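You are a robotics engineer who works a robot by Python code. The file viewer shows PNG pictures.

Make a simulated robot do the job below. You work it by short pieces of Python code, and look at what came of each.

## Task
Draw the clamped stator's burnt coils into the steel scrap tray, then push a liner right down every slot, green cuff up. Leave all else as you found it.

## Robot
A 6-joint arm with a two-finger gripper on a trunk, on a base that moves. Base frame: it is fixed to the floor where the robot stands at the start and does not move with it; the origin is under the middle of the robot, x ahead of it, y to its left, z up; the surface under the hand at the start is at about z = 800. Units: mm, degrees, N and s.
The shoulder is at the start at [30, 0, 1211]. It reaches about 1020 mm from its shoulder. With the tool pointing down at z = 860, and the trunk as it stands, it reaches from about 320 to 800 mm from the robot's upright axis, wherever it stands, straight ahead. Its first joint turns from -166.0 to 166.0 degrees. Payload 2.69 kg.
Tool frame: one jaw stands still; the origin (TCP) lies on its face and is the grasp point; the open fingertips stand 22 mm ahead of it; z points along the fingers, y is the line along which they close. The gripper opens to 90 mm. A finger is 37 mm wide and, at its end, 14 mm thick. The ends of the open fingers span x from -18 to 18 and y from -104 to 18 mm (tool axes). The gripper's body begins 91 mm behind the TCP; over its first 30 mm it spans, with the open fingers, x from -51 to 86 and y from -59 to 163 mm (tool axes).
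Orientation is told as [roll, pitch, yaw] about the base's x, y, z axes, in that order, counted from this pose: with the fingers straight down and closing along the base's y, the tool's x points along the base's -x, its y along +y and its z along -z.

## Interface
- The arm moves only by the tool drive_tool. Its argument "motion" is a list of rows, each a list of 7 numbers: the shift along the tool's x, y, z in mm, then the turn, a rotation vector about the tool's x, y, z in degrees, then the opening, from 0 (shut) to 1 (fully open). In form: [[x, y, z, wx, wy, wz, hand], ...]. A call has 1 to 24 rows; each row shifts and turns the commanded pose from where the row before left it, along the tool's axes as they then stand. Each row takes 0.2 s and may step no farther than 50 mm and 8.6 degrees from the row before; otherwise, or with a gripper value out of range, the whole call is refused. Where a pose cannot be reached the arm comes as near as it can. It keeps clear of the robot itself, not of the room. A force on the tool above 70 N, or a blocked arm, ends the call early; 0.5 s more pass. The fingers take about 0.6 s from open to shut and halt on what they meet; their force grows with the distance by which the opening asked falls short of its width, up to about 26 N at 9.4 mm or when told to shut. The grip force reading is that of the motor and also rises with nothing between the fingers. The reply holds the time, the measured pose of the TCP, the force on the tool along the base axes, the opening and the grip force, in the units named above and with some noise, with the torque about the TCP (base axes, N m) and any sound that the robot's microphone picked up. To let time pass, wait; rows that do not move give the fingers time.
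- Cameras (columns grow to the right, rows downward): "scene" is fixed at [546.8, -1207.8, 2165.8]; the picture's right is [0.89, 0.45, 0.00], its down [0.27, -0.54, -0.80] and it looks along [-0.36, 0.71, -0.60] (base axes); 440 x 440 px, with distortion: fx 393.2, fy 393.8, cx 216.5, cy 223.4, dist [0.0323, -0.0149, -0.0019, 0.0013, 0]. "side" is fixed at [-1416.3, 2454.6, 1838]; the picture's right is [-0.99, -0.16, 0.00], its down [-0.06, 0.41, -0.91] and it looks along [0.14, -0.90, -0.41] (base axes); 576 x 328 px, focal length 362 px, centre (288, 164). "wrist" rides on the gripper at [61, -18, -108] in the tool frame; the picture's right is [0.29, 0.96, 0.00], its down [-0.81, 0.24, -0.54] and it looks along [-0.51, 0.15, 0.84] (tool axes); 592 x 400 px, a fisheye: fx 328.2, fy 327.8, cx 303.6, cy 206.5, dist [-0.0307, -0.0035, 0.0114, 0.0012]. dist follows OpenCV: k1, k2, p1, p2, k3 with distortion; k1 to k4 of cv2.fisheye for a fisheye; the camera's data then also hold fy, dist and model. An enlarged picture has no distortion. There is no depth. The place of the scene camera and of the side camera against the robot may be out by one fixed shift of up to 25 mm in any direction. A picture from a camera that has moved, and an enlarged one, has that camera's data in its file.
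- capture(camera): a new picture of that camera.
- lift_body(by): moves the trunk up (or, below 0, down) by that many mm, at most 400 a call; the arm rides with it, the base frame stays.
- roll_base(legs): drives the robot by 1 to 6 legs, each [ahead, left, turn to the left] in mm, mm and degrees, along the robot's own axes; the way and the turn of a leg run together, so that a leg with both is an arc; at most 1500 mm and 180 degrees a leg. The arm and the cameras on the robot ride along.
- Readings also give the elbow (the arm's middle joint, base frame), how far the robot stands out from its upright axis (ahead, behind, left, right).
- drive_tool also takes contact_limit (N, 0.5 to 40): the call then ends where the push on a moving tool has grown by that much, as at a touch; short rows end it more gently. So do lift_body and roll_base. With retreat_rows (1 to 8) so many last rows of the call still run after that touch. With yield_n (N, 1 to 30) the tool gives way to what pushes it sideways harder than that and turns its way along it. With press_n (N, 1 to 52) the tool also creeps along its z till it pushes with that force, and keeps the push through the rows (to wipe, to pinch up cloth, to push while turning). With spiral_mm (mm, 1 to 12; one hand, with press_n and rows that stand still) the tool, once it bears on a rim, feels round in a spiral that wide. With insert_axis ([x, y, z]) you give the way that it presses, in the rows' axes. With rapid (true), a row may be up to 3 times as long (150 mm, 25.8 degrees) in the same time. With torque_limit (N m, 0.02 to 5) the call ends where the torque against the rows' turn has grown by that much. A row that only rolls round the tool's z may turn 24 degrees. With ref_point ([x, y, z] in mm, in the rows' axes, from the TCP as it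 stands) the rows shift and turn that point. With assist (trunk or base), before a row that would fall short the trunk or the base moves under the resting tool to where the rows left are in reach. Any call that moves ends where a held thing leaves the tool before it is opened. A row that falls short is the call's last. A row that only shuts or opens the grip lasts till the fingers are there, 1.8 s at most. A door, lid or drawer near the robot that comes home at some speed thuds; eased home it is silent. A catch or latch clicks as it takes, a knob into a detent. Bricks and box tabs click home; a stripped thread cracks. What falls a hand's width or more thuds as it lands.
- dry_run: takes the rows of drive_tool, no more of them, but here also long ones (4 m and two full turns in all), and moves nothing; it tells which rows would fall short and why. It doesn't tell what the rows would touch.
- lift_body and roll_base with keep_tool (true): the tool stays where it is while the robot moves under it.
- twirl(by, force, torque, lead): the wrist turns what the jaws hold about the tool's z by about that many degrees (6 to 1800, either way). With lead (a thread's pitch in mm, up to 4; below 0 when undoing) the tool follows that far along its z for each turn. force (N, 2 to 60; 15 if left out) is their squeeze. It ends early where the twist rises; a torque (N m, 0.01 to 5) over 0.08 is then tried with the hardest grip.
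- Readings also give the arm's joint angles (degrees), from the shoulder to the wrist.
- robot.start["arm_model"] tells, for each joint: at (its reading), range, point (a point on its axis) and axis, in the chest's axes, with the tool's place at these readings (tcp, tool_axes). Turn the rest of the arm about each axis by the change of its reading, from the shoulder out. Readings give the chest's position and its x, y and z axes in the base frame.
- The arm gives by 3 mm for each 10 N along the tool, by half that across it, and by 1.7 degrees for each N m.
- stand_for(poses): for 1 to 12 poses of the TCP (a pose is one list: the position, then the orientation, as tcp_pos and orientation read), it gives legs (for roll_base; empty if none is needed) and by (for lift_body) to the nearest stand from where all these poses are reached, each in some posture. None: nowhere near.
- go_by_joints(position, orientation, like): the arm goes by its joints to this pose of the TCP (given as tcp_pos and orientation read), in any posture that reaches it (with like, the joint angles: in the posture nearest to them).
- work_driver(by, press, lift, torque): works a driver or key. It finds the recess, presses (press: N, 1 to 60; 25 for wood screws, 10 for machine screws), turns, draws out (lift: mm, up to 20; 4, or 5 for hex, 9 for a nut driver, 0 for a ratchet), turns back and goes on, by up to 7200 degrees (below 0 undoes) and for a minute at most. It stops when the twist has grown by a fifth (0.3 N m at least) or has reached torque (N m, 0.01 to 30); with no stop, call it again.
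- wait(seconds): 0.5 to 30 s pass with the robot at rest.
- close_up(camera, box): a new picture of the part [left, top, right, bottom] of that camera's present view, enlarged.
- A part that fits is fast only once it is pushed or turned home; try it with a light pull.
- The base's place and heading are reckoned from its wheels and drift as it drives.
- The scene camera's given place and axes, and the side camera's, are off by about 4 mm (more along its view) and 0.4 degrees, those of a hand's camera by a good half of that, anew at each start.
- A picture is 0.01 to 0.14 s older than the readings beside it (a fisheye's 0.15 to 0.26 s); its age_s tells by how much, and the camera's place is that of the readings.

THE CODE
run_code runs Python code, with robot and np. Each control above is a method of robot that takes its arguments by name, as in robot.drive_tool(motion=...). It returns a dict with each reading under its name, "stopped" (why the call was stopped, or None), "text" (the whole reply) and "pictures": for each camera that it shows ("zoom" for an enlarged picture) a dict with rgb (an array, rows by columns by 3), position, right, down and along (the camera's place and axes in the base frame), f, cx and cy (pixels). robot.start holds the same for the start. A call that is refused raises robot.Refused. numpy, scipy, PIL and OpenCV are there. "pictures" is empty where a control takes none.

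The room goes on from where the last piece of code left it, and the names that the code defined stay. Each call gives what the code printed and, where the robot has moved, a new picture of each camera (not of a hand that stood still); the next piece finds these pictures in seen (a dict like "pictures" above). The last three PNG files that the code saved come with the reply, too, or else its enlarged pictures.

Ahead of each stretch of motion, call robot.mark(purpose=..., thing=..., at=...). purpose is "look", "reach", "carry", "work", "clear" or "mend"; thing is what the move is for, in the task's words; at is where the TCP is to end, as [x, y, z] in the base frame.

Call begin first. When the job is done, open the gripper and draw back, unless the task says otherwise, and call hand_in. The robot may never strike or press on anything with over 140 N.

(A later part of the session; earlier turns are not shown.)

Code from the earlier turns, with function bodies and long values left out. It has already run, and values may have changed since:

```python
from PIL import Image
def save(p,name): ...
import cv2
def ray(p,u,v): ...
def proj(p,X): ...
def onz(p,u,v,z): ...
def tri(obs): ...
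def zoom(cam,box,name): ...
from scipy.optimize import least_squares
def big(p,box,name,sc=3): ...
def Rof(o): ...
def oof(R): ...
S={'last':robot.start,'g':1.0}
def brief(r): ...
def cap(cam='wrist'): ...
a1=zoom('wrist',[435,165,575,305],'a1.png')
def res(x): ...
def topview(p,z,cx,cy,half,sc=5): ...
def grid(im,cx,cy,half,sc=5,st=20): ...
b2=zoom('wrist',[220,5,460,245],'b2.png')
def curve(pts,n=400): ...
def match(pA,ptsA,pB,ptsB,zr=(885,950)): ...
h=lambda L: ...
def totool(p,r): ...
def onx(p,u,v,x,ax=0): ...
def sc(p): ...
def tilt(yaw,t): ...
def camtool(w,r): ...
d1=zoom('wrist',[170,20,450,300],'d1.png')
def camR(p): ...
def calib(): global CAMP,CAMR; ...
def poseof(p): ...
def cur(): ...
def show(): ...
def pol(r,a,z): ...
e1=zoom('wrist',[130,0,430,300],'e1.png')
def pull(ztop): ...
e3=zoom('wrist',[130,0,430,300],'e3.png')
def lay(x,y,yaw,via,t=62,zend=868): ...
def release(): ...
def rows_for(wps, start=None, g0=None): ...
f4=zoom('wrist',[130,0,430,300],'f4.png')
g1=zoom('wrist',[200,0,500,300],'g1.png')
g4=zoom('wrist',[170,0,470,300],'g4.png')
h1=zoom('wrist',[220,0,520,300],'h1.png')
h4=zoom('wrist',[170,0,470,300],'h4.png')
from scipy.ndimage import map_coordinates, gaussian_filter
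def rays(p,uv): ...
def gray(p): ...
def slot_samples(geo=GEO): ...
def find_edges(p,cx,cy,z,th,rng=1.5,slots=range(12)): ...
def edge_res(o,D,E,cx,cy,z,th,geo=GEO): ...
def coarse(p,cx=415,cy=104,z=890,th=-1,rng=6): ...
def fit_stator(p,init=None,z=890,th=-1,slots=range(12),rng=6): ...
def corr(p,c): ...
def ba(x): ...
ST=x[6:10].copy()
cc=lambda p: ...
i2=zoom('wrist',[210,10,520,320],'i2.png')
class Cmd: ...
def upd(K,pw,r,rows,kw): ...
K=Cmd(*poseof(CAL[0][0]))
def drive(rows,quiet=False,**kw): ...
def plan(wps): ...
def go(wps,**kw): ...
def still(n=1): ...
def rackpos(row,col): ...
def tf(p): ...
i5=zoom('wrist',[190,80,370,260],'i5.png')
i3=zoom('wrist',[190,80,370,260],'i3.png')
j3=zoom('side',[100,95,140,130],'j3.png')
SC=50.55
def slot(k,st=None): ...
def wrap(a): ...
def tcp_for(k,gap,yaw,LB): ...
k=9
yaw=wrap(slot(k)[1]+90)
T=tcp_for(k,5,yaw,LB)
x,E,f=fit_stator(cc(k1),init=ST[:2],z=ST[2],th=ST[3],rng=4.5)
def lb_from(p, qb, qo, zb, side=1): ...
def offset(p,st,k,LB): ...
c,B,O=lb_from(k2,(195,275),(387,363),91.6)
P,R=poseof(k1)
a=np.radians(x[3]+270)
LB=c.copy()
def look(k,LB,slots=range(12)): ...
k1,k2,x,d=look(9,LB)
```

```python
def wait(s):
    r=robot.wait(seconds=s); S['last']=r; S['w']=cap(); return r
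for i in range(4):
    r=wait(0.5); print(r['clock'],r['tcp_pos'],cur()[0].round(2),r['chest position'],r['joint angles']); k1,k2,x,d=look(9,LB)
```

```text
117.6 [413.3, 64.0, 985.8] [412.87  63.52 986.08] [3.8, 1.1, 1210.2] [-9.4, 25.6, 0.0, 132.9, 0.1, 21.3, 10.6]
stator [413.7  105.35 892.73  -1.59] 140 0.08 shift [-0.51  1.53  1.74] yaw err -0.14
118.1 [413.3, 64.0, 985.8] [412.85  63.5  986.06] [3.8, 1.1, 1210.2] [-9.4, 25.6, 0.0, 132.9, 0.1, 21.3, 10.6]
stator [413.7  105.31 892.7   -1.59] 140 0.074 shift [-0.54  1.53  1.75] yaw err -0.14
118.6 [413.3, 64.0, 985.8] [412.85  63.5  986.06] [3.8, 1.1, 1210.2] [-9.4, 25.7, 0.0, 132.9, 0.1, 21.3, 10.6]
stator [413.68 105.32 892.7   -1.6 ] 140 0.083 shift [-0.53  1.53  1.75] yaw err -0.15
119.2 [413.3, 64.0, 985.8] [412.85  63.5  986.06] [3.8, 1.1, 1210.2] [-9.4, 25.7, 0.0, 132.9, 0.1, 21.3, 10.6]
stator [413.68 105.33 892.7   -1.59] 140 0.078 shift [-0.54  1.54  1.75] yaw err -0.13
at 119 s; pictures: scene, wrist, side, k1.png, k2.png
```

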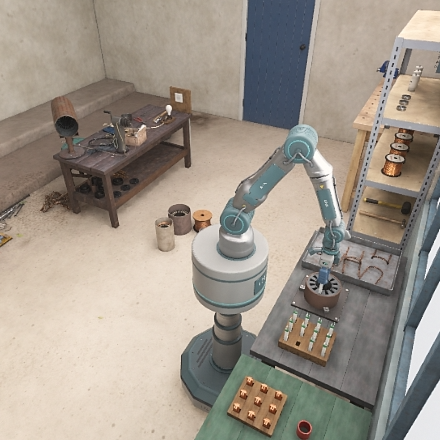

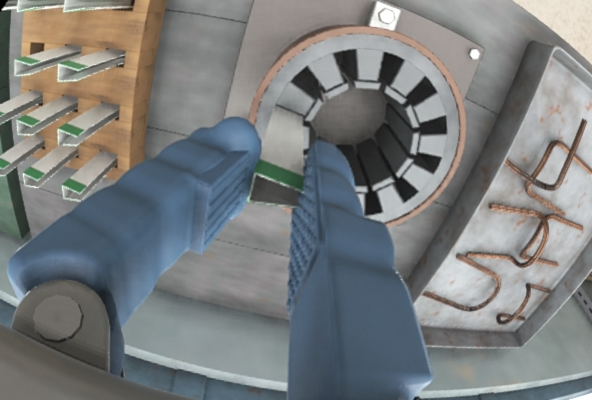

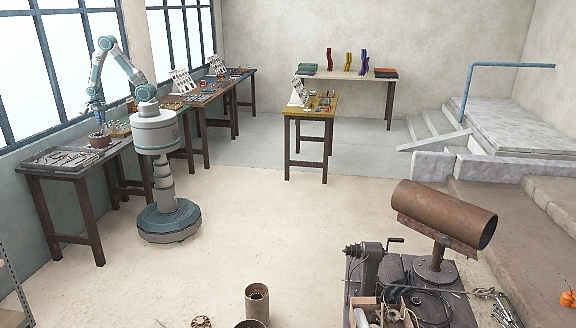

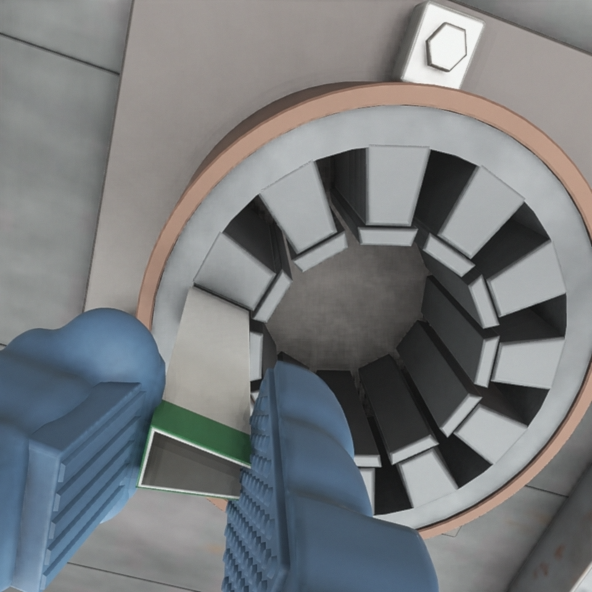

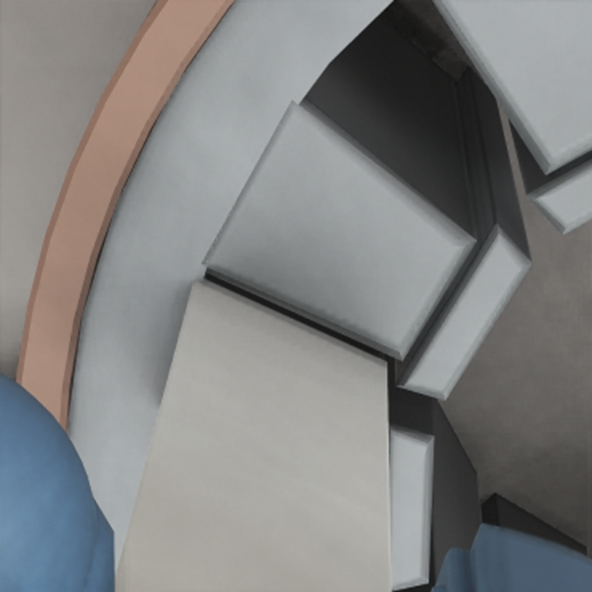

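```python
r=drive([[-0.5,1.5,0.4,0,0,0,0.1]]+still(2))
k1,k2,x,d=look(9,LB)
```

```text
t 119.8 at [412.5  64.7 984.8] [ 0.01 -0.05 -1.38] cmd [413.3  64.9 984.9] [ 0.01 -0.02 -1.4 ] F [1.1, 0.0, 0.3] T [-0.01, 0.0, 0.0] w 18.7 gf 26.0 j6 10.8 mean force: [-0.26, 0.11, 0.04]
stator [413.61 105.6  891.58  -1.5 ] 135 0.078 shift [-0.87  0.68  1.6 ] yaw err -0.12
at 120 s; pictures: scene, wrist, side, k1.png, k2.png
```

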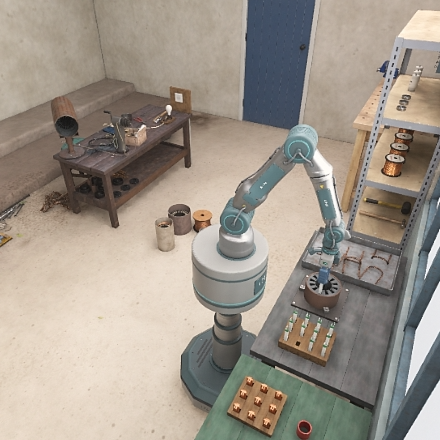

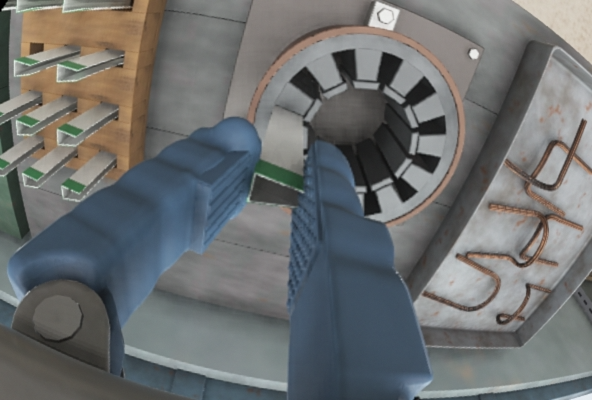

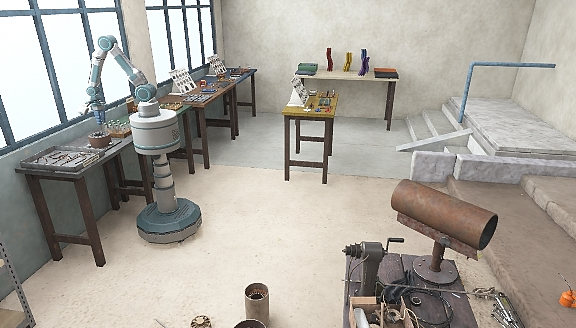

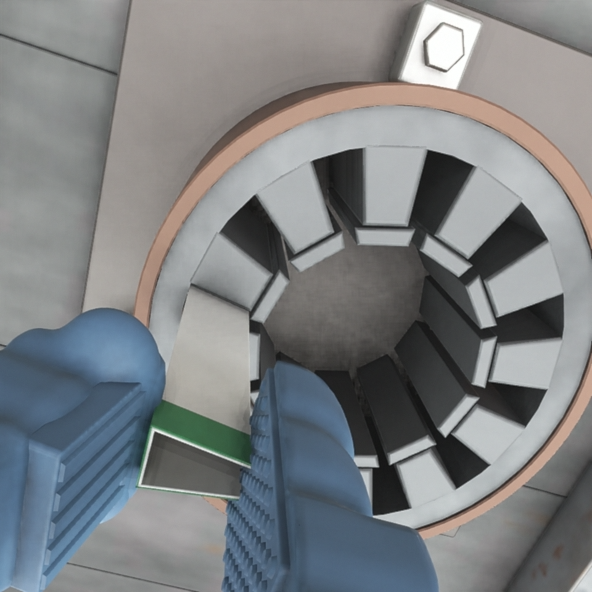

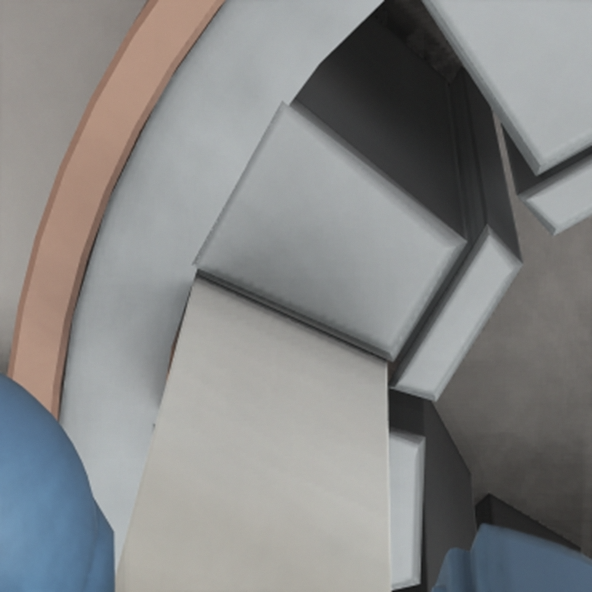

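```python
r=drive([[-0.7,0.6,0.5,0,0,0,0.1]]+[[0,0,1.5,0,0,0,0.1]]*5+still(1),contact_limit=3)
k1,k2,x,d=look(9,LB)
```

```text
t 121.4 at [413.3  66.1 975.9] [-0.04  0.31 -1.4 ] cmd [414.   65.6 976.8] [ 0.  -0.  -1.4] F [-2.1, -1.5, 0.9] T [-0.08, 0.22, -0.02] w 18.1 gf 26.2 j6 11.1 
stator [413.12 106.44 890.61  -1.48] 131 0.081 shift [-0.13  0.14 -6.31] yaw err -0.09
at 121 s; pictures: scene, wrist, side, k1.png, k2.png
```

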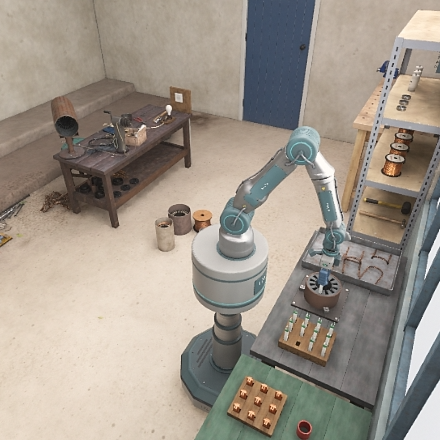

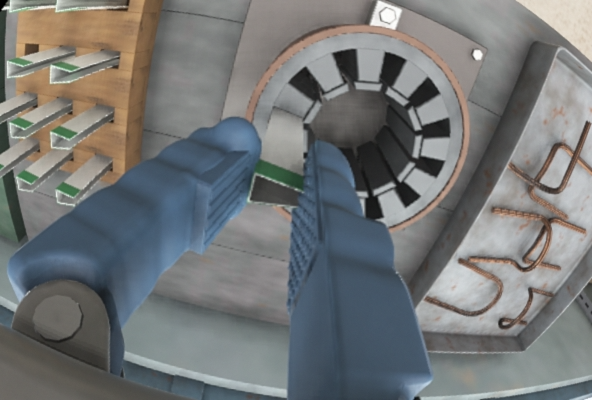

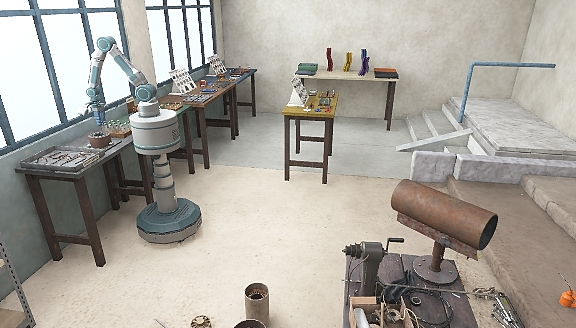

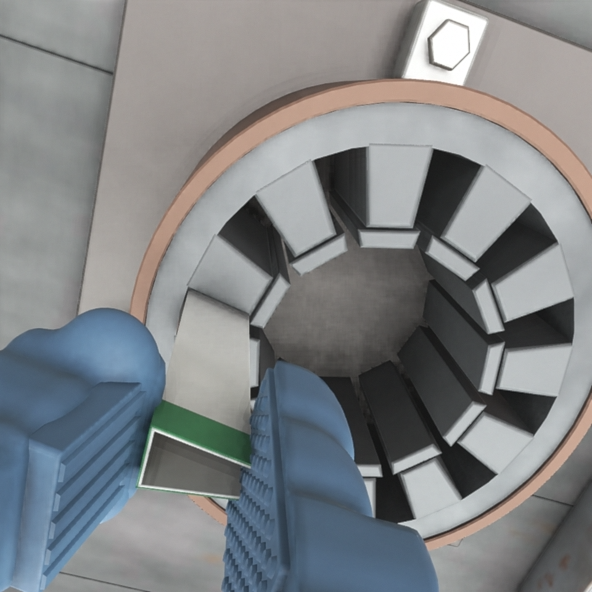

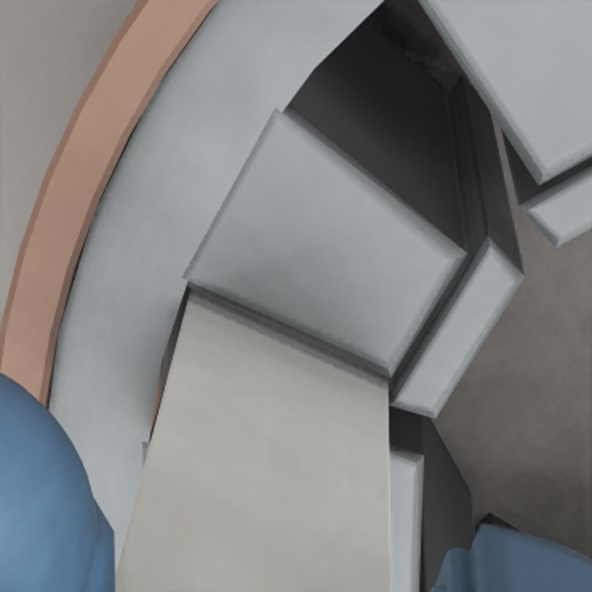

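```python
P=K.P.copy()+[-0.7,-0.3,0]
robot.mark(purpose='work',thing='liner',at=[P[0],P[1],917])
r=go([([P[0],P[1],P[2]-4],None,None,5),([P[0],P[1],917],None,None,5)],contact_limit=8)
k1=zoom('wrist',[200,60,440,300],'k1.png')
k3=zoom('scene',[300,260,345,305],'k3.png')
```

```text
t 124.4 at [413.1  64.  916. ] [-0.03  0.03 -1.42] cmd [413.3  65.2 916.9] [ 0.  -0.  -1.4] F [-0.7, -2.6, -1.0] T [-0.06, -0.02, -0.03] w 18.8 gf 25.8 j6 11.3
at 124 s; pictures: scene, wrist, side, k1.png, k3.png
```

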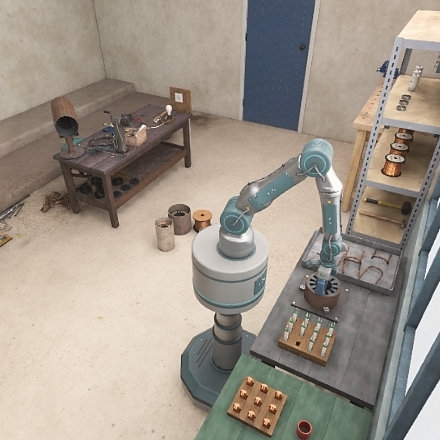

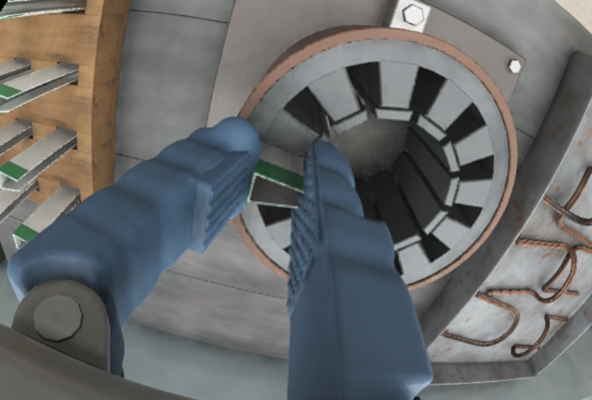

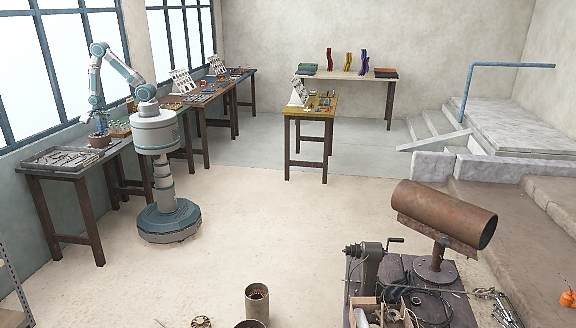

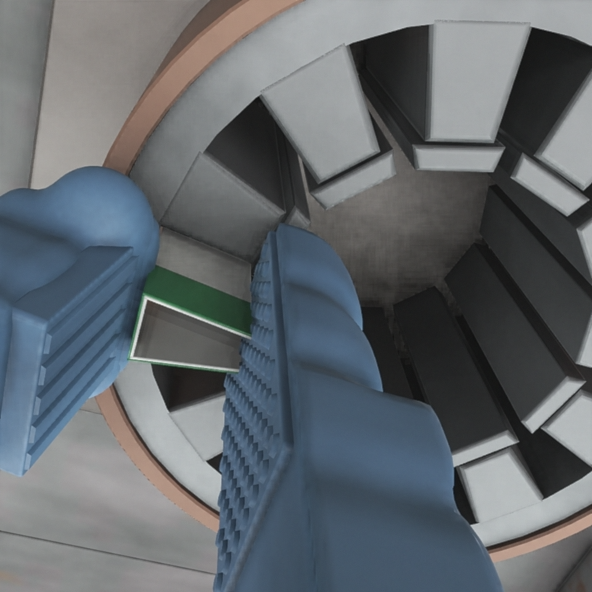

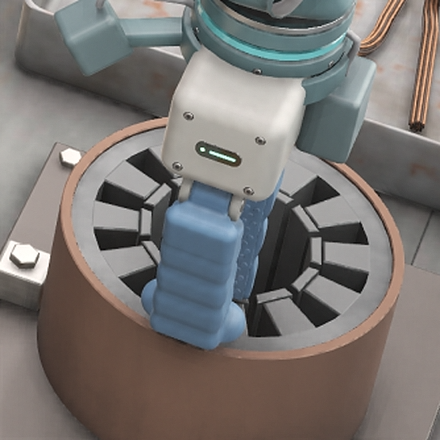

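```python
robot.mark(purpose='clear',thing='liner',at=list(K.P+[0,1,0]))
r=drive([[0,0,0,0,0,0,0.3],[0,1,0,0,0,0,0.3],[0,0,0,0,0,0,0.3],[0,0,0,0,0,0,0.3]])
k1=zoom('wrist',[200,60,440,300],'k1.png')
k3=zoom('side',[80,112,120,142],'k3.png')
```

```text
t 125.8 at [413.9  66.1 916.4] [ 0.02  0.09 -1.38] cmd [413.4  66.2 916.9] [ 0.    0.01 -1.4 ] F [-0.1, -0.2, 0.1] T [-0.02, 0.02, 0.0] w 26.5 gf 0.1 j6 11.4 mean force: [-0.06, -0.14, 0.3]
at 126 s; pictures: scene, wrist, side, k1.png, k3.png
```

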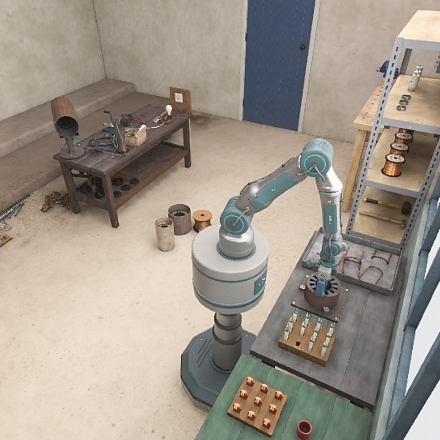

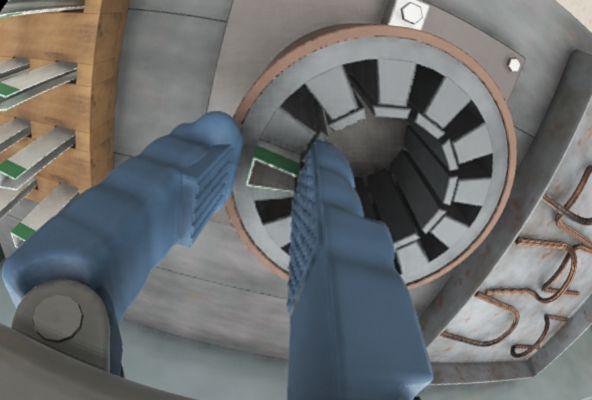

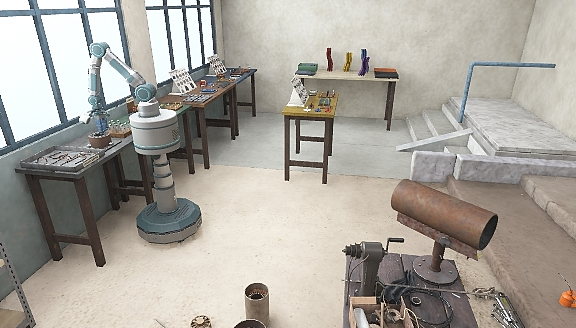

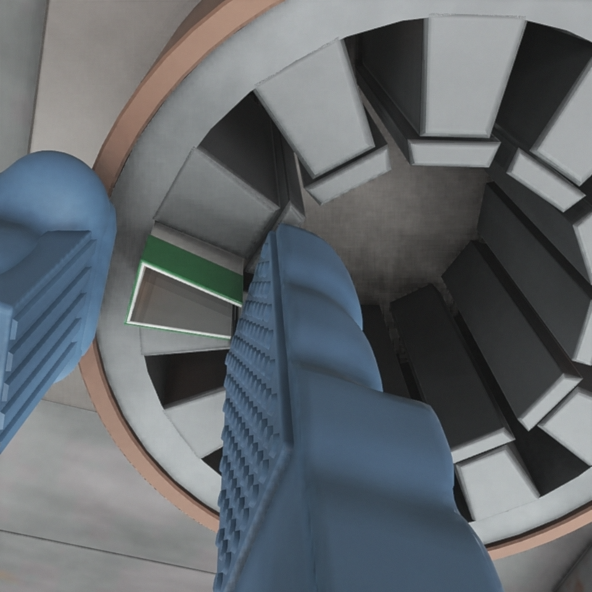

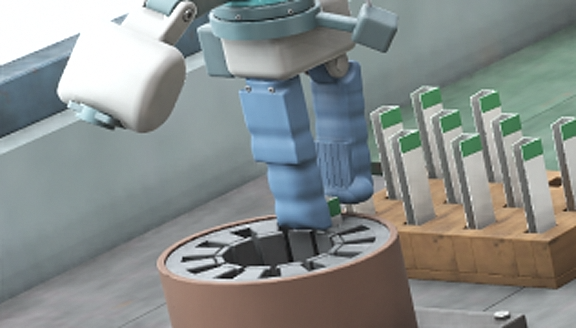

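```python
def top_fit(p,pix,k,st):
    # corners: back(-t), back(+t), open(-t), open(+t) ; returns top z and slot-local offsets
    a=np.radians(st[3]+30*k); e=np.array([np.cos(a),np.sin(a)]); n=np.array([-e[1],e[0]])
    out=[]
    for z in np.arange(900,925,.25):
        X=np.array([onz(cc(p),*q,z)[:2]-st[:2] for q in pix]); out.append((z,(X@n).mean(),(X@e).mean(),np.linalg.norm(X[0]-X[2])))
    out=np.array(out); return out[abs(out[:,1]).argmin()].round(2)
x,E,f=fit_stator(cc(k1),init=ST[:2],z=ST[2],th=ST[3],rng=3); print(x.round(2),len(E))
print(top_fit(k1,[(143,261),(125,323),(243,305),(233,338)],9,x))
P=K.P.copy(); R=K.R.copy()
robot.mark(purpose='work',thing='liner',at=list(P+R@[0,-18,0]+[0,0,11]))
A=P+R@[0,-18,0]
r=go([(P+[0,0,18],None,0.3,9),([A[0],A[1],935],None,0.3,10)])
r=go([([A[0],A[1],920],None,0.3,1.5)],contact_limit=8)
k1b=zoom('wrist',[200,60,440,300],'k1.png')
k3=zoom('scene',[300,260,345,305],'k3.png')
```

```text
[413.71 105.39 891.39  -1.55] 85
[ 9.0975e+02 -3.0000e-02  5.1160e+01  1.9700e+01]
t 127.0 at [414.7  49.3 934.9] [ 0.16 -0.07 -1.42] cmd [413.1  48.3 935. ] [ 0.01 -0.   -1.4 ] F [0.1, 0.1, 0.5] T [-0.03, 0.0, 0.0] w 26.5 gf 0.0 j6 8.3 
t 128.6 at [412.8  49.  931. ] [-0.03  0.05 -1.38] cmd [413.   48.3 931. ] [ 0.01  0.   -1.4 ] F [0.7, 0.2, 0.2] T [0.03, 0.02, 0.02] w 26.5 gf 0.0 j6 8.7 stopped in row 5: the force on the tool changed by as much as was asked; the commanded pose now lies on the row's line, as far along as the tool got
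at 129 s; pictures: scene, wrist, side, k1.png, k3.png
```

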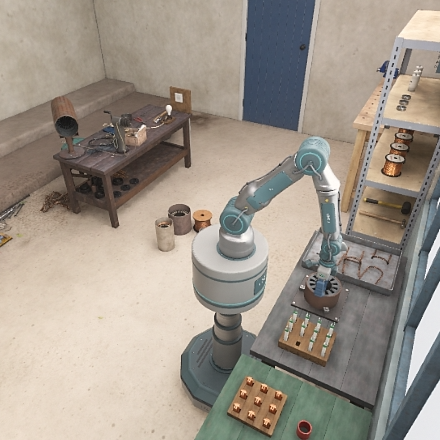

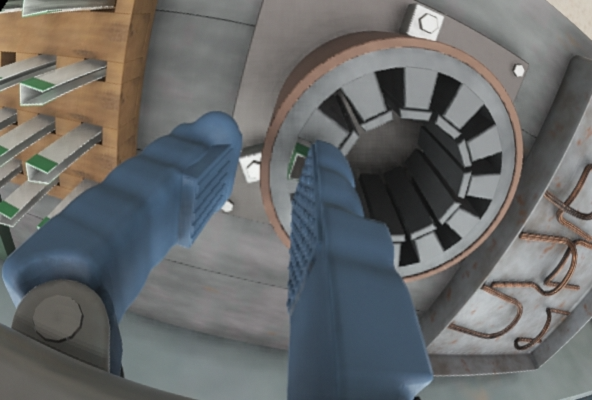

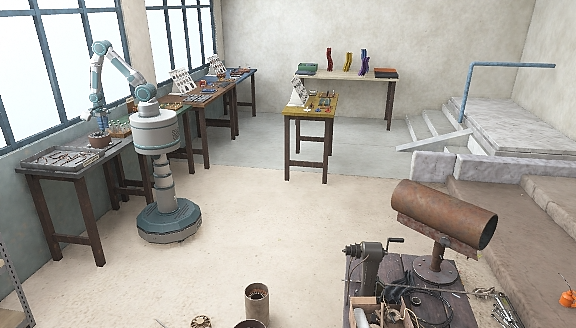

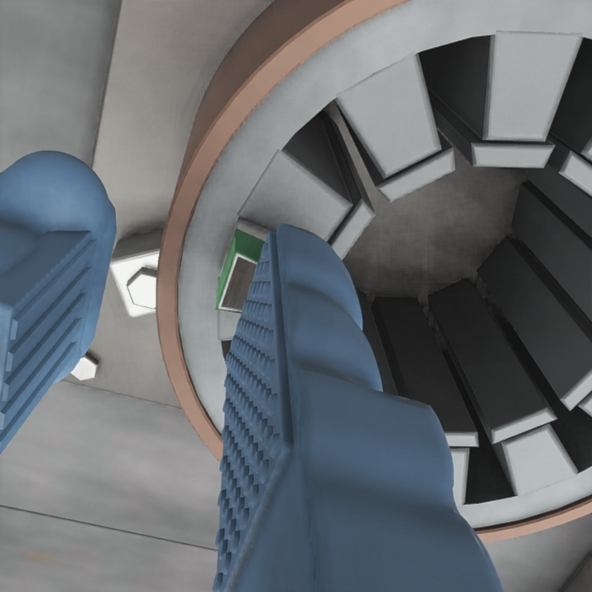

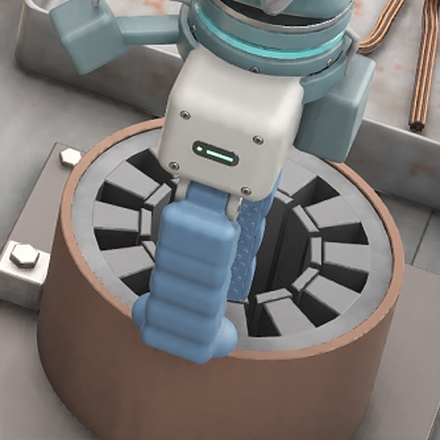

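```python
print('plate corner',tri([(cc(g1),24,207),(cc(g4),119,187),(cc(i2),370,470)]),tri([(cc(e1),537,148),(cc(e3),507,141),(cc(h1),520,238),(cc(h4),591,207)]))
print('plate corner',tri([(cc(b2),1154/2,21/2),(cc(d1),458,282),(cc(a1),493,27)]))
big(j3,(100,60,420,328),'j3b.png',4)
```

```text
plate corner (array([ 5.149e+02, -3.000e-01,  8.062e+02]), [0.5, 0.5, 0.5]) (array([521.2, 207.9, 807.5]), [0.3, 1.0, 1.3, 0.3])
plate corner (array([311.5, 211.4, 812.6]), [1.3, 1.4, 0.5])
at 129 s; pictures: j3b.png
```

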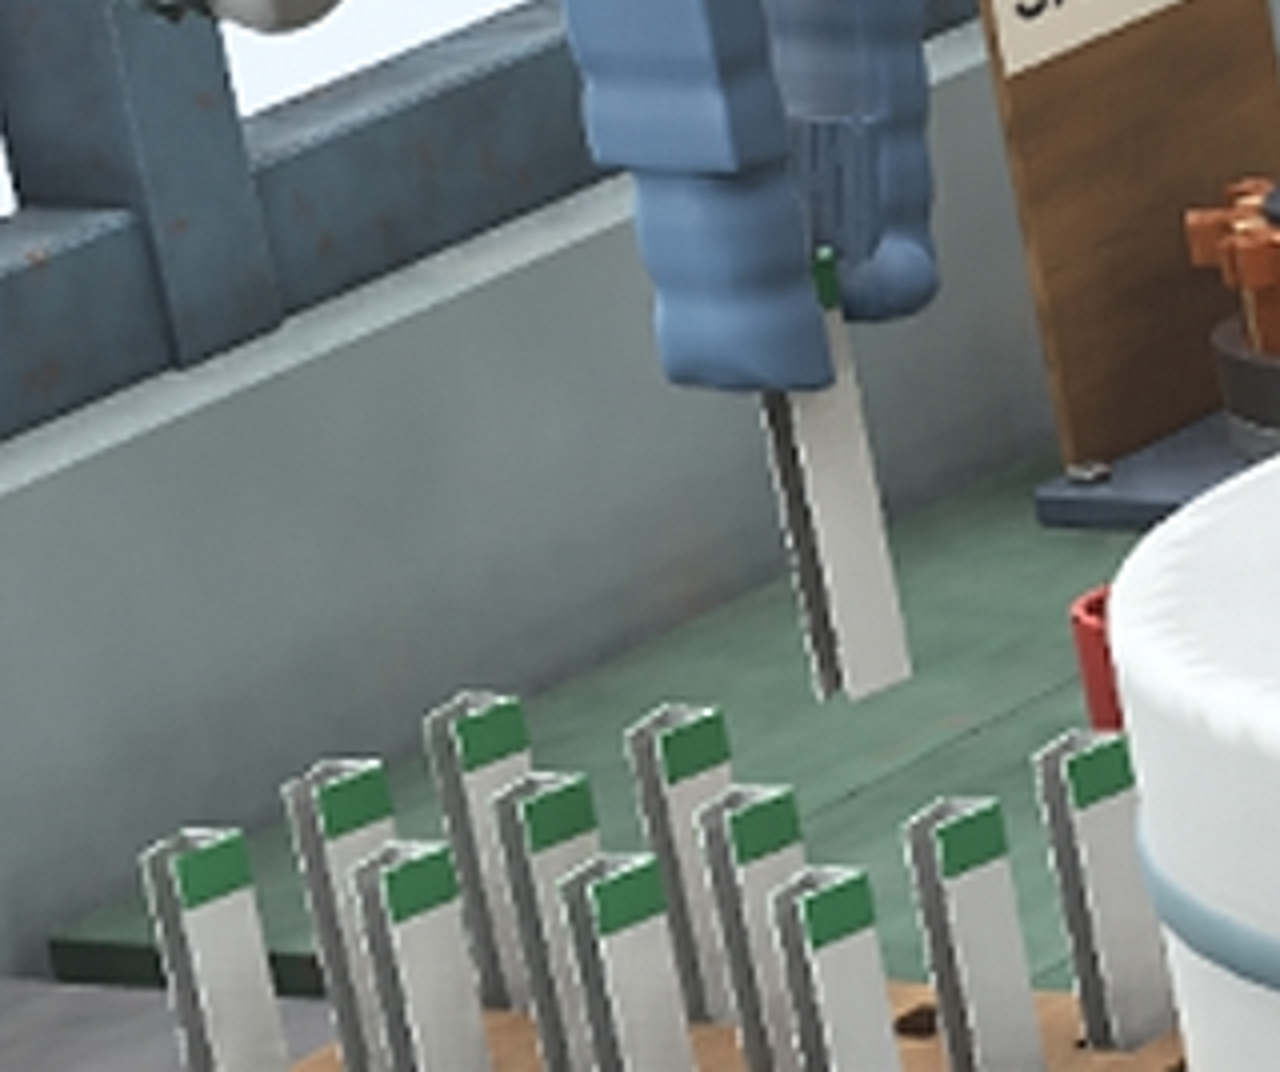

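```python
def zon(p,u,v,xy):
    o,d=ray(p,u,v); s=(np.array(xy)-o[:2])@d[:2]/(d[:2]@d[:2]); return (o+d*s)[2]
f=lambda u,v:(100+u/4-0.375,60+v/4-0.375)
xy=[395.5,-214.6]
zt=zon(j3,*f(832,248),xy); zb=zon(j3,*f(911,675),xy); zc=zon(j3,*f(840,305),xy); print(zt,zb,zt-zb,zt-zc)
# bottom of the bore in several views
for nm,p,qs in[('g1',g1,[])]:
    pass
im=[grid(topview(cc(p),z,413.4,105.3,45,6),413.4,105.3,45,6,10) for p,z in((g1,811),(h1,811))]
for i in im: cv2.circle(i,(270,270),int(35.3*6),(0,255,0),1)
Image.fromarray(np.hstack(im)).save('t1.png')
```

```text
1025.2797186457287 927.3414050697677 97.93831357596105 12.862459987246552
at 129 s; pictures: t1.png
```

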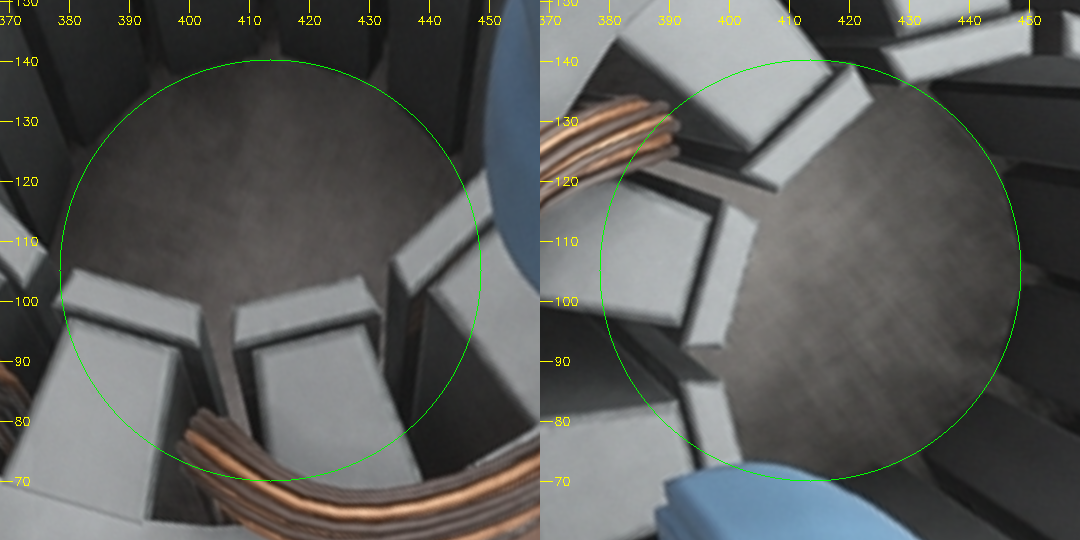

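```python
def rim_pts(side=1):
    # centre line of the liner's top rim, origin at the middle of the open side, body toward -y*side
    a=np.linspace(0,1,20)[:,None]
    L=[np.array([3.15,-0.3]),np.array([6.0,-18.9]),np.array([-6.0,-18.9]),np.array([-3.15,-0.3])]
    P=np.vstack([L[i]*(1-a)+L[i+1]*a for i in range(3)]); P[:,1]*=side; return P
def find_rim(p,x0,y0,z,side=1,rng=6,frame=None):
    t=tf(p) if frame is None else frame; w=np.asarray(p['rgb'],float).min(2); w=gaussian_filter(w,1.2)-gaussian_filter(w,5); M=rim_pts(side)
    def sco(v):
        a=np.radians(v[2]); Q=M@np.array([[np.cos(a),np.sin(a)],[-np.sin(a),np.cos(a)]])+v[:2]
        q=proj(t,np.c_[Q,np.full(len(Q),z)]); return -map_coordinates(w,[q[:,1],q[:,0]],order=1,mode='nearest').mean()
    best=min((sco(np.array([x0+dx,y0+dy,0.])),x0+dx,y0+dy) for dx in np.arange(-rng,rng,.4) for dy in np.arange(-rng,rng,.4))
    from scipy.optimize import minimize
    s=minimize(sco,[best[1],best[2],0.01],method='Nelder-Mead',options=dict(initial_simplex=np.array([best[1],best[2],0])+np.vstack([np.zeros(3),np.diag([.3,.3,1])])))
    return s.x,-s.fun
print(find_rim(i5,0,-3,-4.2),find_rim(i3,0,-3,-3.4))
def fit_line(F,p0,p1,nrm,rng=30):
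    p0=np.array(p0,float);p1=np.array(p1,float);n=np.array(nrm,float);n/=np.linalg.norm(n);a=np.linspace(0,1,40)[:,None]
    def sco(d0,d1):
        q=(p0+n*d0)*(1-a)+(p1+n*d1)*a; s=0
        vi=np.stack([map_coordinates(f,[(q-2*n)[:,1],(q-2*n)[:,0]],order=1,mode='nearest') for f in F]); vo=np.stack([map_coordinates(f,[(q+2*n)[:,1],(q+2*n)[:,0]],order=1,mode='nearest') for f in F])
        return np.sqrt(np.abs(vi[0]-vo[0])+2*np.abs(vi[1]-vo[1])+1).mean()*(1 if True else 0)
    C_=[(sco(d,d+e),d,d+e) for d in np.arange(-rng,rng+.1,1) for e in np.arange(-6,6.1,1.5)]
    return C_,p0,p1,n
def find_end(q,guess=((195,275),(387,363)),rng=24):
    rgb=gaussian_filter(np.asarray(q['rgb'],float),(1,1,0)); g=rgb.mean(2); warm=rgb[...,0]-rgb[...,2]
    B,O=np.array(guess[0],float),np.array(guess[1],float); eL=np.array([-77,295.])/305; eR=np.array([4,227.])/227
    # reference colour of the liner's face
    mid=(B+O)/2+[-15,70]; ref=rgb[int(mid[1])-8:int(mid[1])+8,int(mid[0])-8:int(mid[0])+8].mean((0,1))
    def es(p0,p1,n):
        a=np.linspace(0,1,40)[:,None]; P=p0*(1-a)+p1*a
        v=lambda f,s:map_coordinates(f,[(P+s*n)[:,1],(P+s*n)[:,0]],order=1,mode='nearest')
        edge=np.sqrt(np.abs(v(g,-2)-v(g,2))+2*np.abs(v(warm,-2)-v(warm,2)))
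        ins=sum(np.abs(v(g,s)-ref.mean())/25+np.abs(v(warm,s)-(ref[0]-ref[2]))/10 for s in(-4,-9))
        return (edge-1.5*np.maximum(ins-2,0)).mean()
    def line(p0,p1,n):
        n=n/np.linalg.norm(n)
        _,d0,d1=max((es(p0+n*d,p1+n*(d+e),n),d,d+e) for d in np.arange(-rng,rng+.1,1.) for e in np.arange(-6,6.1,2))
        s_,d0,d1=max((es(p0+n*a,p1+n*b,n),a,b) for a in d0+np.arange(-1.5,1.6,.5) for b in d1+np.arange(-1.5,1.6,.5))
        return np.cross([*(p0+n*d0),1],[*(p1+n*d1),1]),s_
    u=(O-B)/np.linalg.norm(O-B)
    l1,s1=line(B+eL*35,B+eL*230,np.array([-eL[1],eL[0]])); l2,s2=line(O+eR*35,O+eR*200,np.array([eR[1],-eR[0]])); l3,s3=line(B+u*25,O-u*25,np.array([u[1],-u[0]]))
    b=np.cross(l1,l3);o=np.cross(l2,l3); return b[:2]/b[2],o[:2]/o[2],np.round([s1,s2,s3],1)
print(find_end(k2,rng=24))
```

```text
(array([ 3.28806384, -4.60408169, -0.4096014 ]), np.float64(46.713697567345626)) (array([ 0.87765489, -0.70786941, -0.45022754]), np.float64(42.2954411027264))
(array([187.54220719, 299.70595673]), array([387.96849719, 390.81683901]), array([8.4, 7. , 5.2]))
at 129 s; pictures: none, as the robot has not moved
```

```python
RING=dict(r=71.0,dz=0.0)
def ring_edges(p,cx,cy,z,rng=2.0):
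    rgb=np.asarray(p['rgb'],float); b=gaussian_filter(rgb[...,2],0.7); out=[]; d=np.arange(-rng-1.5,rng+3.01,0.1)
    for a in np.radians(np.arange(0,360,3)):
        xy=(RING['r']+d[:,None])*np.array([np.cos(a),np.sin(a)])+[cx,cy]; q=proj(p,np.c_[xy,np.full(len(d),z+RING['dz'])])
        if q.min()<2 or q.max()>b.shape[0]-3: continue
        v=map_coordinates(b,[q[:,1],q[:,0]],order=1); col=rgb[q[:,1].astype(int),q[:,0].astype(int)]
        ci,co=col[:8].mean(0),col[-8:].mean(0)
        if abs(ci[0]-ci[2])>16 or ci.mean()<90 or abs(ci[1]-ci[0])>14 or co[0]-co[2]<22 or co[0]-co[1]<14: continue
        hi=v[:10].mean(); lo=v[12:-12].min(); mid=(hi+lo)/2
        if hi-lo<20: continue
        m=next((m for m in range(8,len(d)-1) if v[m]>=mid>v[m+1]),None)
        if m is None: continue
        f=(v[m]-mid)/(v[m]-v[m+1]); out.append(q[m]*(1-f)+q[m+1]*f)
    return np.array(out).reshape(-1,2)
TEST={'h4':h4,'g4':g4,'h1':h1,'f4':f4,'e3':e3,'k1':k1,'k1b':k1b}
for nm,p in TEST.items():
    p=cc(p); x,E,f=fit_stator(p,init=ST[:2],z=ST[2],th=ST[3],rng=3); Q=ring_edges(p,*x[:3]); D=rays(p,Q); o=p['position']
    def rr(v):
        X=o+D*((x[2]+v[1]-o[2])/D[:,2])[:,None]; return np.hypot(X[:,0]-x[0]-v[2],X[:,1]-x[1]-v[3])-v[0]
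    s=least_squares(lambda v:np.r_[rr(v),v[2:]*10],[71,0,0,0],loss='soft_l1',f_scale=.15); print(nm,x.round(2),len(Q),s.x.round(2),np.median(abs(s.fun)).round(3))
```

```text
h4 [414.35 105.76 890.68  -1.39] 96 [7.05e+01 4.70e-01 0.00e+00 1.00e-02] 0.062
g4 [413.59 105.66 890.79  -1.47] 79 [ 7.04e+01  5.10e-01 -1.00e-02 -0.00e+00] 0.103
h1 [412.63 105.61 890.87  -1.19] 71 [70.41  0.6  -0.   -0.  ] 0.035
f4 [413.6  105.77 891.26  -1.43] 55 [70.36  0.39 -0.   -0.  ] 0.11
e3 [413.67 105.3  892.12  -1.52] 54 [70.48  0.36  0.   -0.  ] 0.07
k1 [413.71 105.39 891.39  -1.55] 28 [70.39  0.29  0.   -0.  ] 0.038
k1b [412.49 105.25 891.51  -1.39] 35 [ 7.049e+01  3.400e-01  1.000e-02 -1.000e-02] 0.079
at 129 s; pictures: none, as the robot has not moved
```

```python
RING.update(r=70.45,dz=0.42)
EMPTY=set(range(12))-{9}
def fit_all(p,slots):
    p=cc(p); o=np.array(p['position']); x=ST.copy()
    # coarse: ring only
    for rg in(4.0,2.0):
        Q=ring_edges(p,*x[:3],rng=rg); D=rays(p,Q)
        def rr(x):
            X=o+D*((x[2]+RING['dz']-o[2])/D[:,2])[:,None]; return np.hypot(X[:,0]-x[0],X[:,1]-x[1])-RING['r']
        x=least_squares(lambda x:np.r_[rr(x),(x[2]-ST[2])*.1,(x[3]-ST[3])*2],x,loss='soft_l1',f_scale=.15).x
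    xr=x.copy(); E=find_edges(p,*x,rng=1.0,slots=slots)
    if len(E):
        DE=rays(p,E[:,:2]); s=least_squares(lambda x:np.r_[rr(x),edge_res(o,DE,E,*x),(x[2]-ST[2])*.1,(x[3]-ST[3])*1],x,loss='soft_l1',f_scale=.15); x=s.x
    return x,xr,len(Q),len(E)
print(fit_all(h4,range(12)))
def rackpos(row,col):
    a=np.radians(-1.3); ex=np.array([np.cos(a),np.sin(a)]); ey=np.array([-np.sin(a),np.cos(a)])
    return np.array([401.9,-195.4])+50*(col-1)*ex-50*(row-2)*ey
ZG=904.0; OP=0.35
def to_liner(row,col,yaw=-1.3,side=1,op=OP):
    p0=rackpos(row,col)
    ty=np.array([-np.sin(np.radians(yaw)),np.cos(np.radians(yaw))])
    if side<0: p0=p0+ty*19.6
    G=np.r_[p0+ty*3.5,ZG]
    P=K.P.copy(); y0=oof(K.R)[2]
    if y0<-170 and yaw>-170 and S['last']['joint angles'][6]<0: y0+=360
    robot.mark(purpose='clear',thing='liner',at=[P[0],P[1],950])
    robot.mark(purpose='reach',thing='liner',at=list(G))
    mid=lambda f:P[:2]+(G[:2]-P[:2])*f; yy=lambda f:[0,0,y0+(yaw-y0)*f]
    rows=plan([([*mid(0.02),950],yy(0.03),op,20),([*mid(.48),968],yy(.5),op,45),([*mid(.93),958],yy(.97),op,45),([*G[:2],944],yy(1),op,15),([*G[:2],936],yy(1),op,8)])
    r=drive(rows)
    if r['stopped']: return
    r=go([(G,[0,0,yaw],op,5)],contact_limit=3)
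    p=zoom('wrist',[190,80,370,260],'p1.png'); P,R=cur()
    v,s_=find_rim(p,0,-3.5 if side>0 else -23.1,P[2]-907,side=side); print('rim',v.round(2),round(s_,1)); return v
rim=to_liner(2,0)
```

```text
(array([414.29875299, 105.79731344, 890.83952072,  -1.3908889 ]), array([413.77172733, 105.96360932, 891.60067287,  -1.40370487]), 43, 161)
t 131.6 at [ 350.3 -190.9  935. ] [-0.03  0.17 -1.36] cmd [ 351.8 -190.8  935.6] [ 0.    0.01 -1.32] F [0.1, -0.1, 0.5] T [-0.02, -0.01, -0.02] w 31.7 gf 0.1 j6 -29.4 
t 133.5 at [ 351.8 -192.   905.4] [-0.01  0.06 -1.36] cmd [ 352.  -190.9  904.4] [-0.01  0.01 -1.3 ] F [-0.4, -0.6, 0.4] T [0.0, 0.01, 0.05] w 31.7 gf 0.2 j6 -29.5 
rim [ 0.98 -2.45 -0.57] 53.1
at 134 s; pictures: scene, wrist, side, p1.png
```

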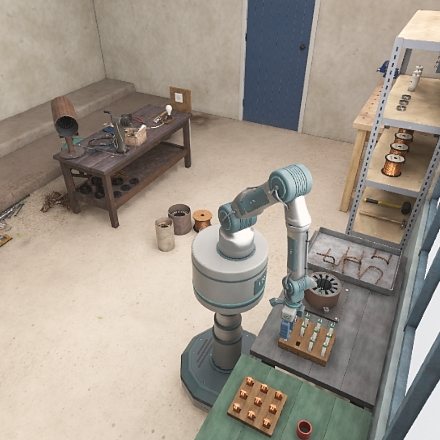

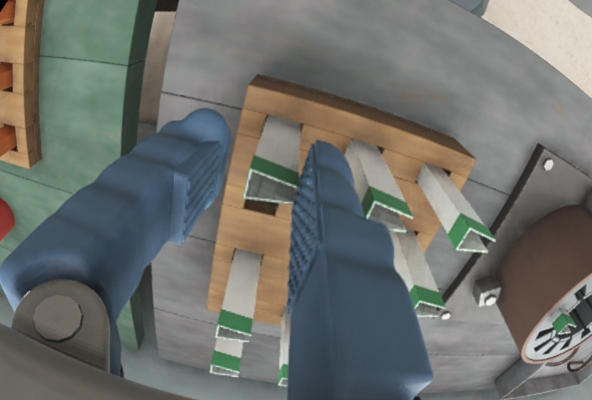

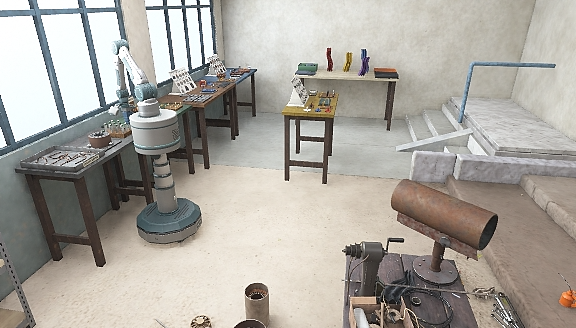

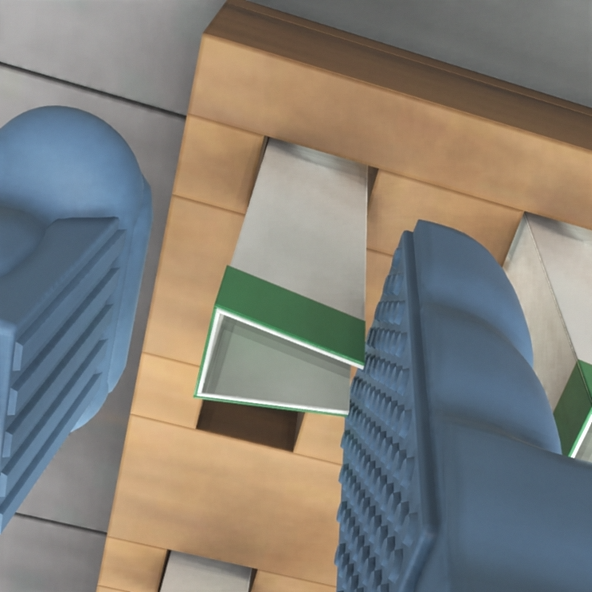

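```python
H={}
def grip_and_carry(rim,k,side=1,yaw=None):
    dy=rim[1]+0.6 if side>0 else rim[1]+19.6+0.3
    r=drive([[rim[0]-0.5,dy,0,0,0,0,S['g']],[0,0,0,0,0,0,0.1],[0,0,0,0,0,0,0.1]])
    p=zoom('wrist',[190,80,370,260],'p1.png'); P,R=cur()
    v,s_=find_rim(p,0,-0.5 if side>0 else -20,P[2]-907,side=side,rng=3); print('rim held',v.round(2),round(s_,1))
    if not 16<r['grip_width']<22: print('bad grip'); return
    H.update(zb=93.0+(P[2]-903.6),rim=v,side=side,k=k,ztop=P[2]-907)
    H['LB']=np.array([v[0]-0.3,-10.2,H['zb']])
    y0=oof(K.R)[2]
    if yaw is None: yaw=wrap(slot(k)[1]+90*side)
    if side<0 and y0>90: y0-=360
    H['yaw']=yaw
    T=tcp_for(k,4,yaw,H['LB'])
    robot.mark(purpose='carry',thing='liner',at=list(T))
    P=K.P.copy(); mid=lambda f:P[:2]+(T[:2]-P[:2])*f; yy=lambda f:[0,0,y0+(yaw-y0)*f]
    rows=plan([([P[0],P[1],P[2]+10],None,None,10),([P[0],P[1],P[2]+42],None,None,16),([P[0],P[1],1012],None,None,34),
       ([*mid(.05),1024],yy(.05),None,45),([*mid(.5),1028],yy(.52),None,45),([*mid(.92),1024],yy(.97),None,45),([*T[:2],1014],yy(1),None,12),(T+[0,0,8],yy(1),None,10),(T,yy(1),None,4)])
    r=drive(rows+still(3))
    return measure(True)
def measure(corners=False):
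    k=H['k']; side=H['side']
    p=zoom('wrist',[200,10,440,250],'k1.png'); q=zoom('wrist',[250,70,330,150],'k2.png')
    if corners:
        t=tf(q); LB=H['LB']
        g=proj(t,[[LB[0]+(6.45 if side>0 else 3.55),-19.9,LB[2]],[LB[0]+(3.55 if side>0 else 6.45),-0.7,LB[2]]])
        b,o,sc_=find_end(q,guess=g,rng=20); H['px']=(b,o)
        H['LB'],B,O=lb_from(q,b,o,H['zb']); print('end',b.round(),o.round(),sc_,'LB',H['LB'].round(2),'span',(O-B).round(2))
    x,xr,nq,ne=fit_all(p,EMPTY); d=offset(p,x,k,H['LB']); H['d']=d; H['st']=x
    print('stator',x.round(2),'ring only',xr.round(2),nq,ne,'shift',d.round(2),'yaw err',round(wrap(slot(k,x)[1]+90*side-oof(poseof(p)[1])[2]),2))
    im=np.asarray(q['rgb']).astype(np.uint8).copy()
    for c in H['px']: cv2.circle(im,(int(round(c[0])),int(round(c[1]))),4,(255,0,0),1)
    a=np.radians(x[3]+30*k); Rz=np.array([[np.cos(a),-np.sin(a)],[np.sin(a),np.cos(a)]])
    for s_,t_ in[(60.8,7.25),(60.8,-7.25),(41,4.4),(41,-4.4)]:
        c=proj(cc(q),[[*(Rz@[s_,t_]+x[:2]),x[2]]])[0]; cv2.circle(im,(int(round(c[0])),int(round(c[1]))),3,(0,255,255),1)
    Image.fromarray(im).save('k2.png')
    return d
d=grip_and_carry(rim,8)
```

```text
t 135.0 at [ 350.5 -193.4  905.5] [ 0.16  0.08 -1.38] cmd [ 351.3 -192.8  904.7] [-0.    0.01 -1.31] F [0.4, 0.2, -0.9] T [-0.02, 0.0, -0.01] w 19.0 gf 23.6 j6 -29.9 mean force: [-0.47, -0.24, 0.09]
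rim held [-0.22 -0.59 -0.65] 41.3
t 139.9 at [392.7  71.2 990.8] [ -0.15  -0.32 -31.21] cmd [391.9  71.1 990.4] [-0.00e+00 -1.00e-02 -3.14e+01] F [-0.2, 0.2, 0.2] T [-0.02, -0.03, 0.0] w 19.0 gf 23.9 j6 43.3 mean force: [0.14, -0.04, -0.17]
end [193. 279.] [383. 365.] [ 9.2  8.7 10.8] LB [ -0.36 -10.4   94.89] span [-2.66 19.33  0.  ]
stator [414.54 104.58 891.87  -1.34] ring only [414.58 104.57 891.91  -1.4 ] 69 137 shift [-0.39  0.01  4.08] yaw err -0.13
at 140 s; pictures: scene, wrist, side, p1.png, k1.png, k2.png
```

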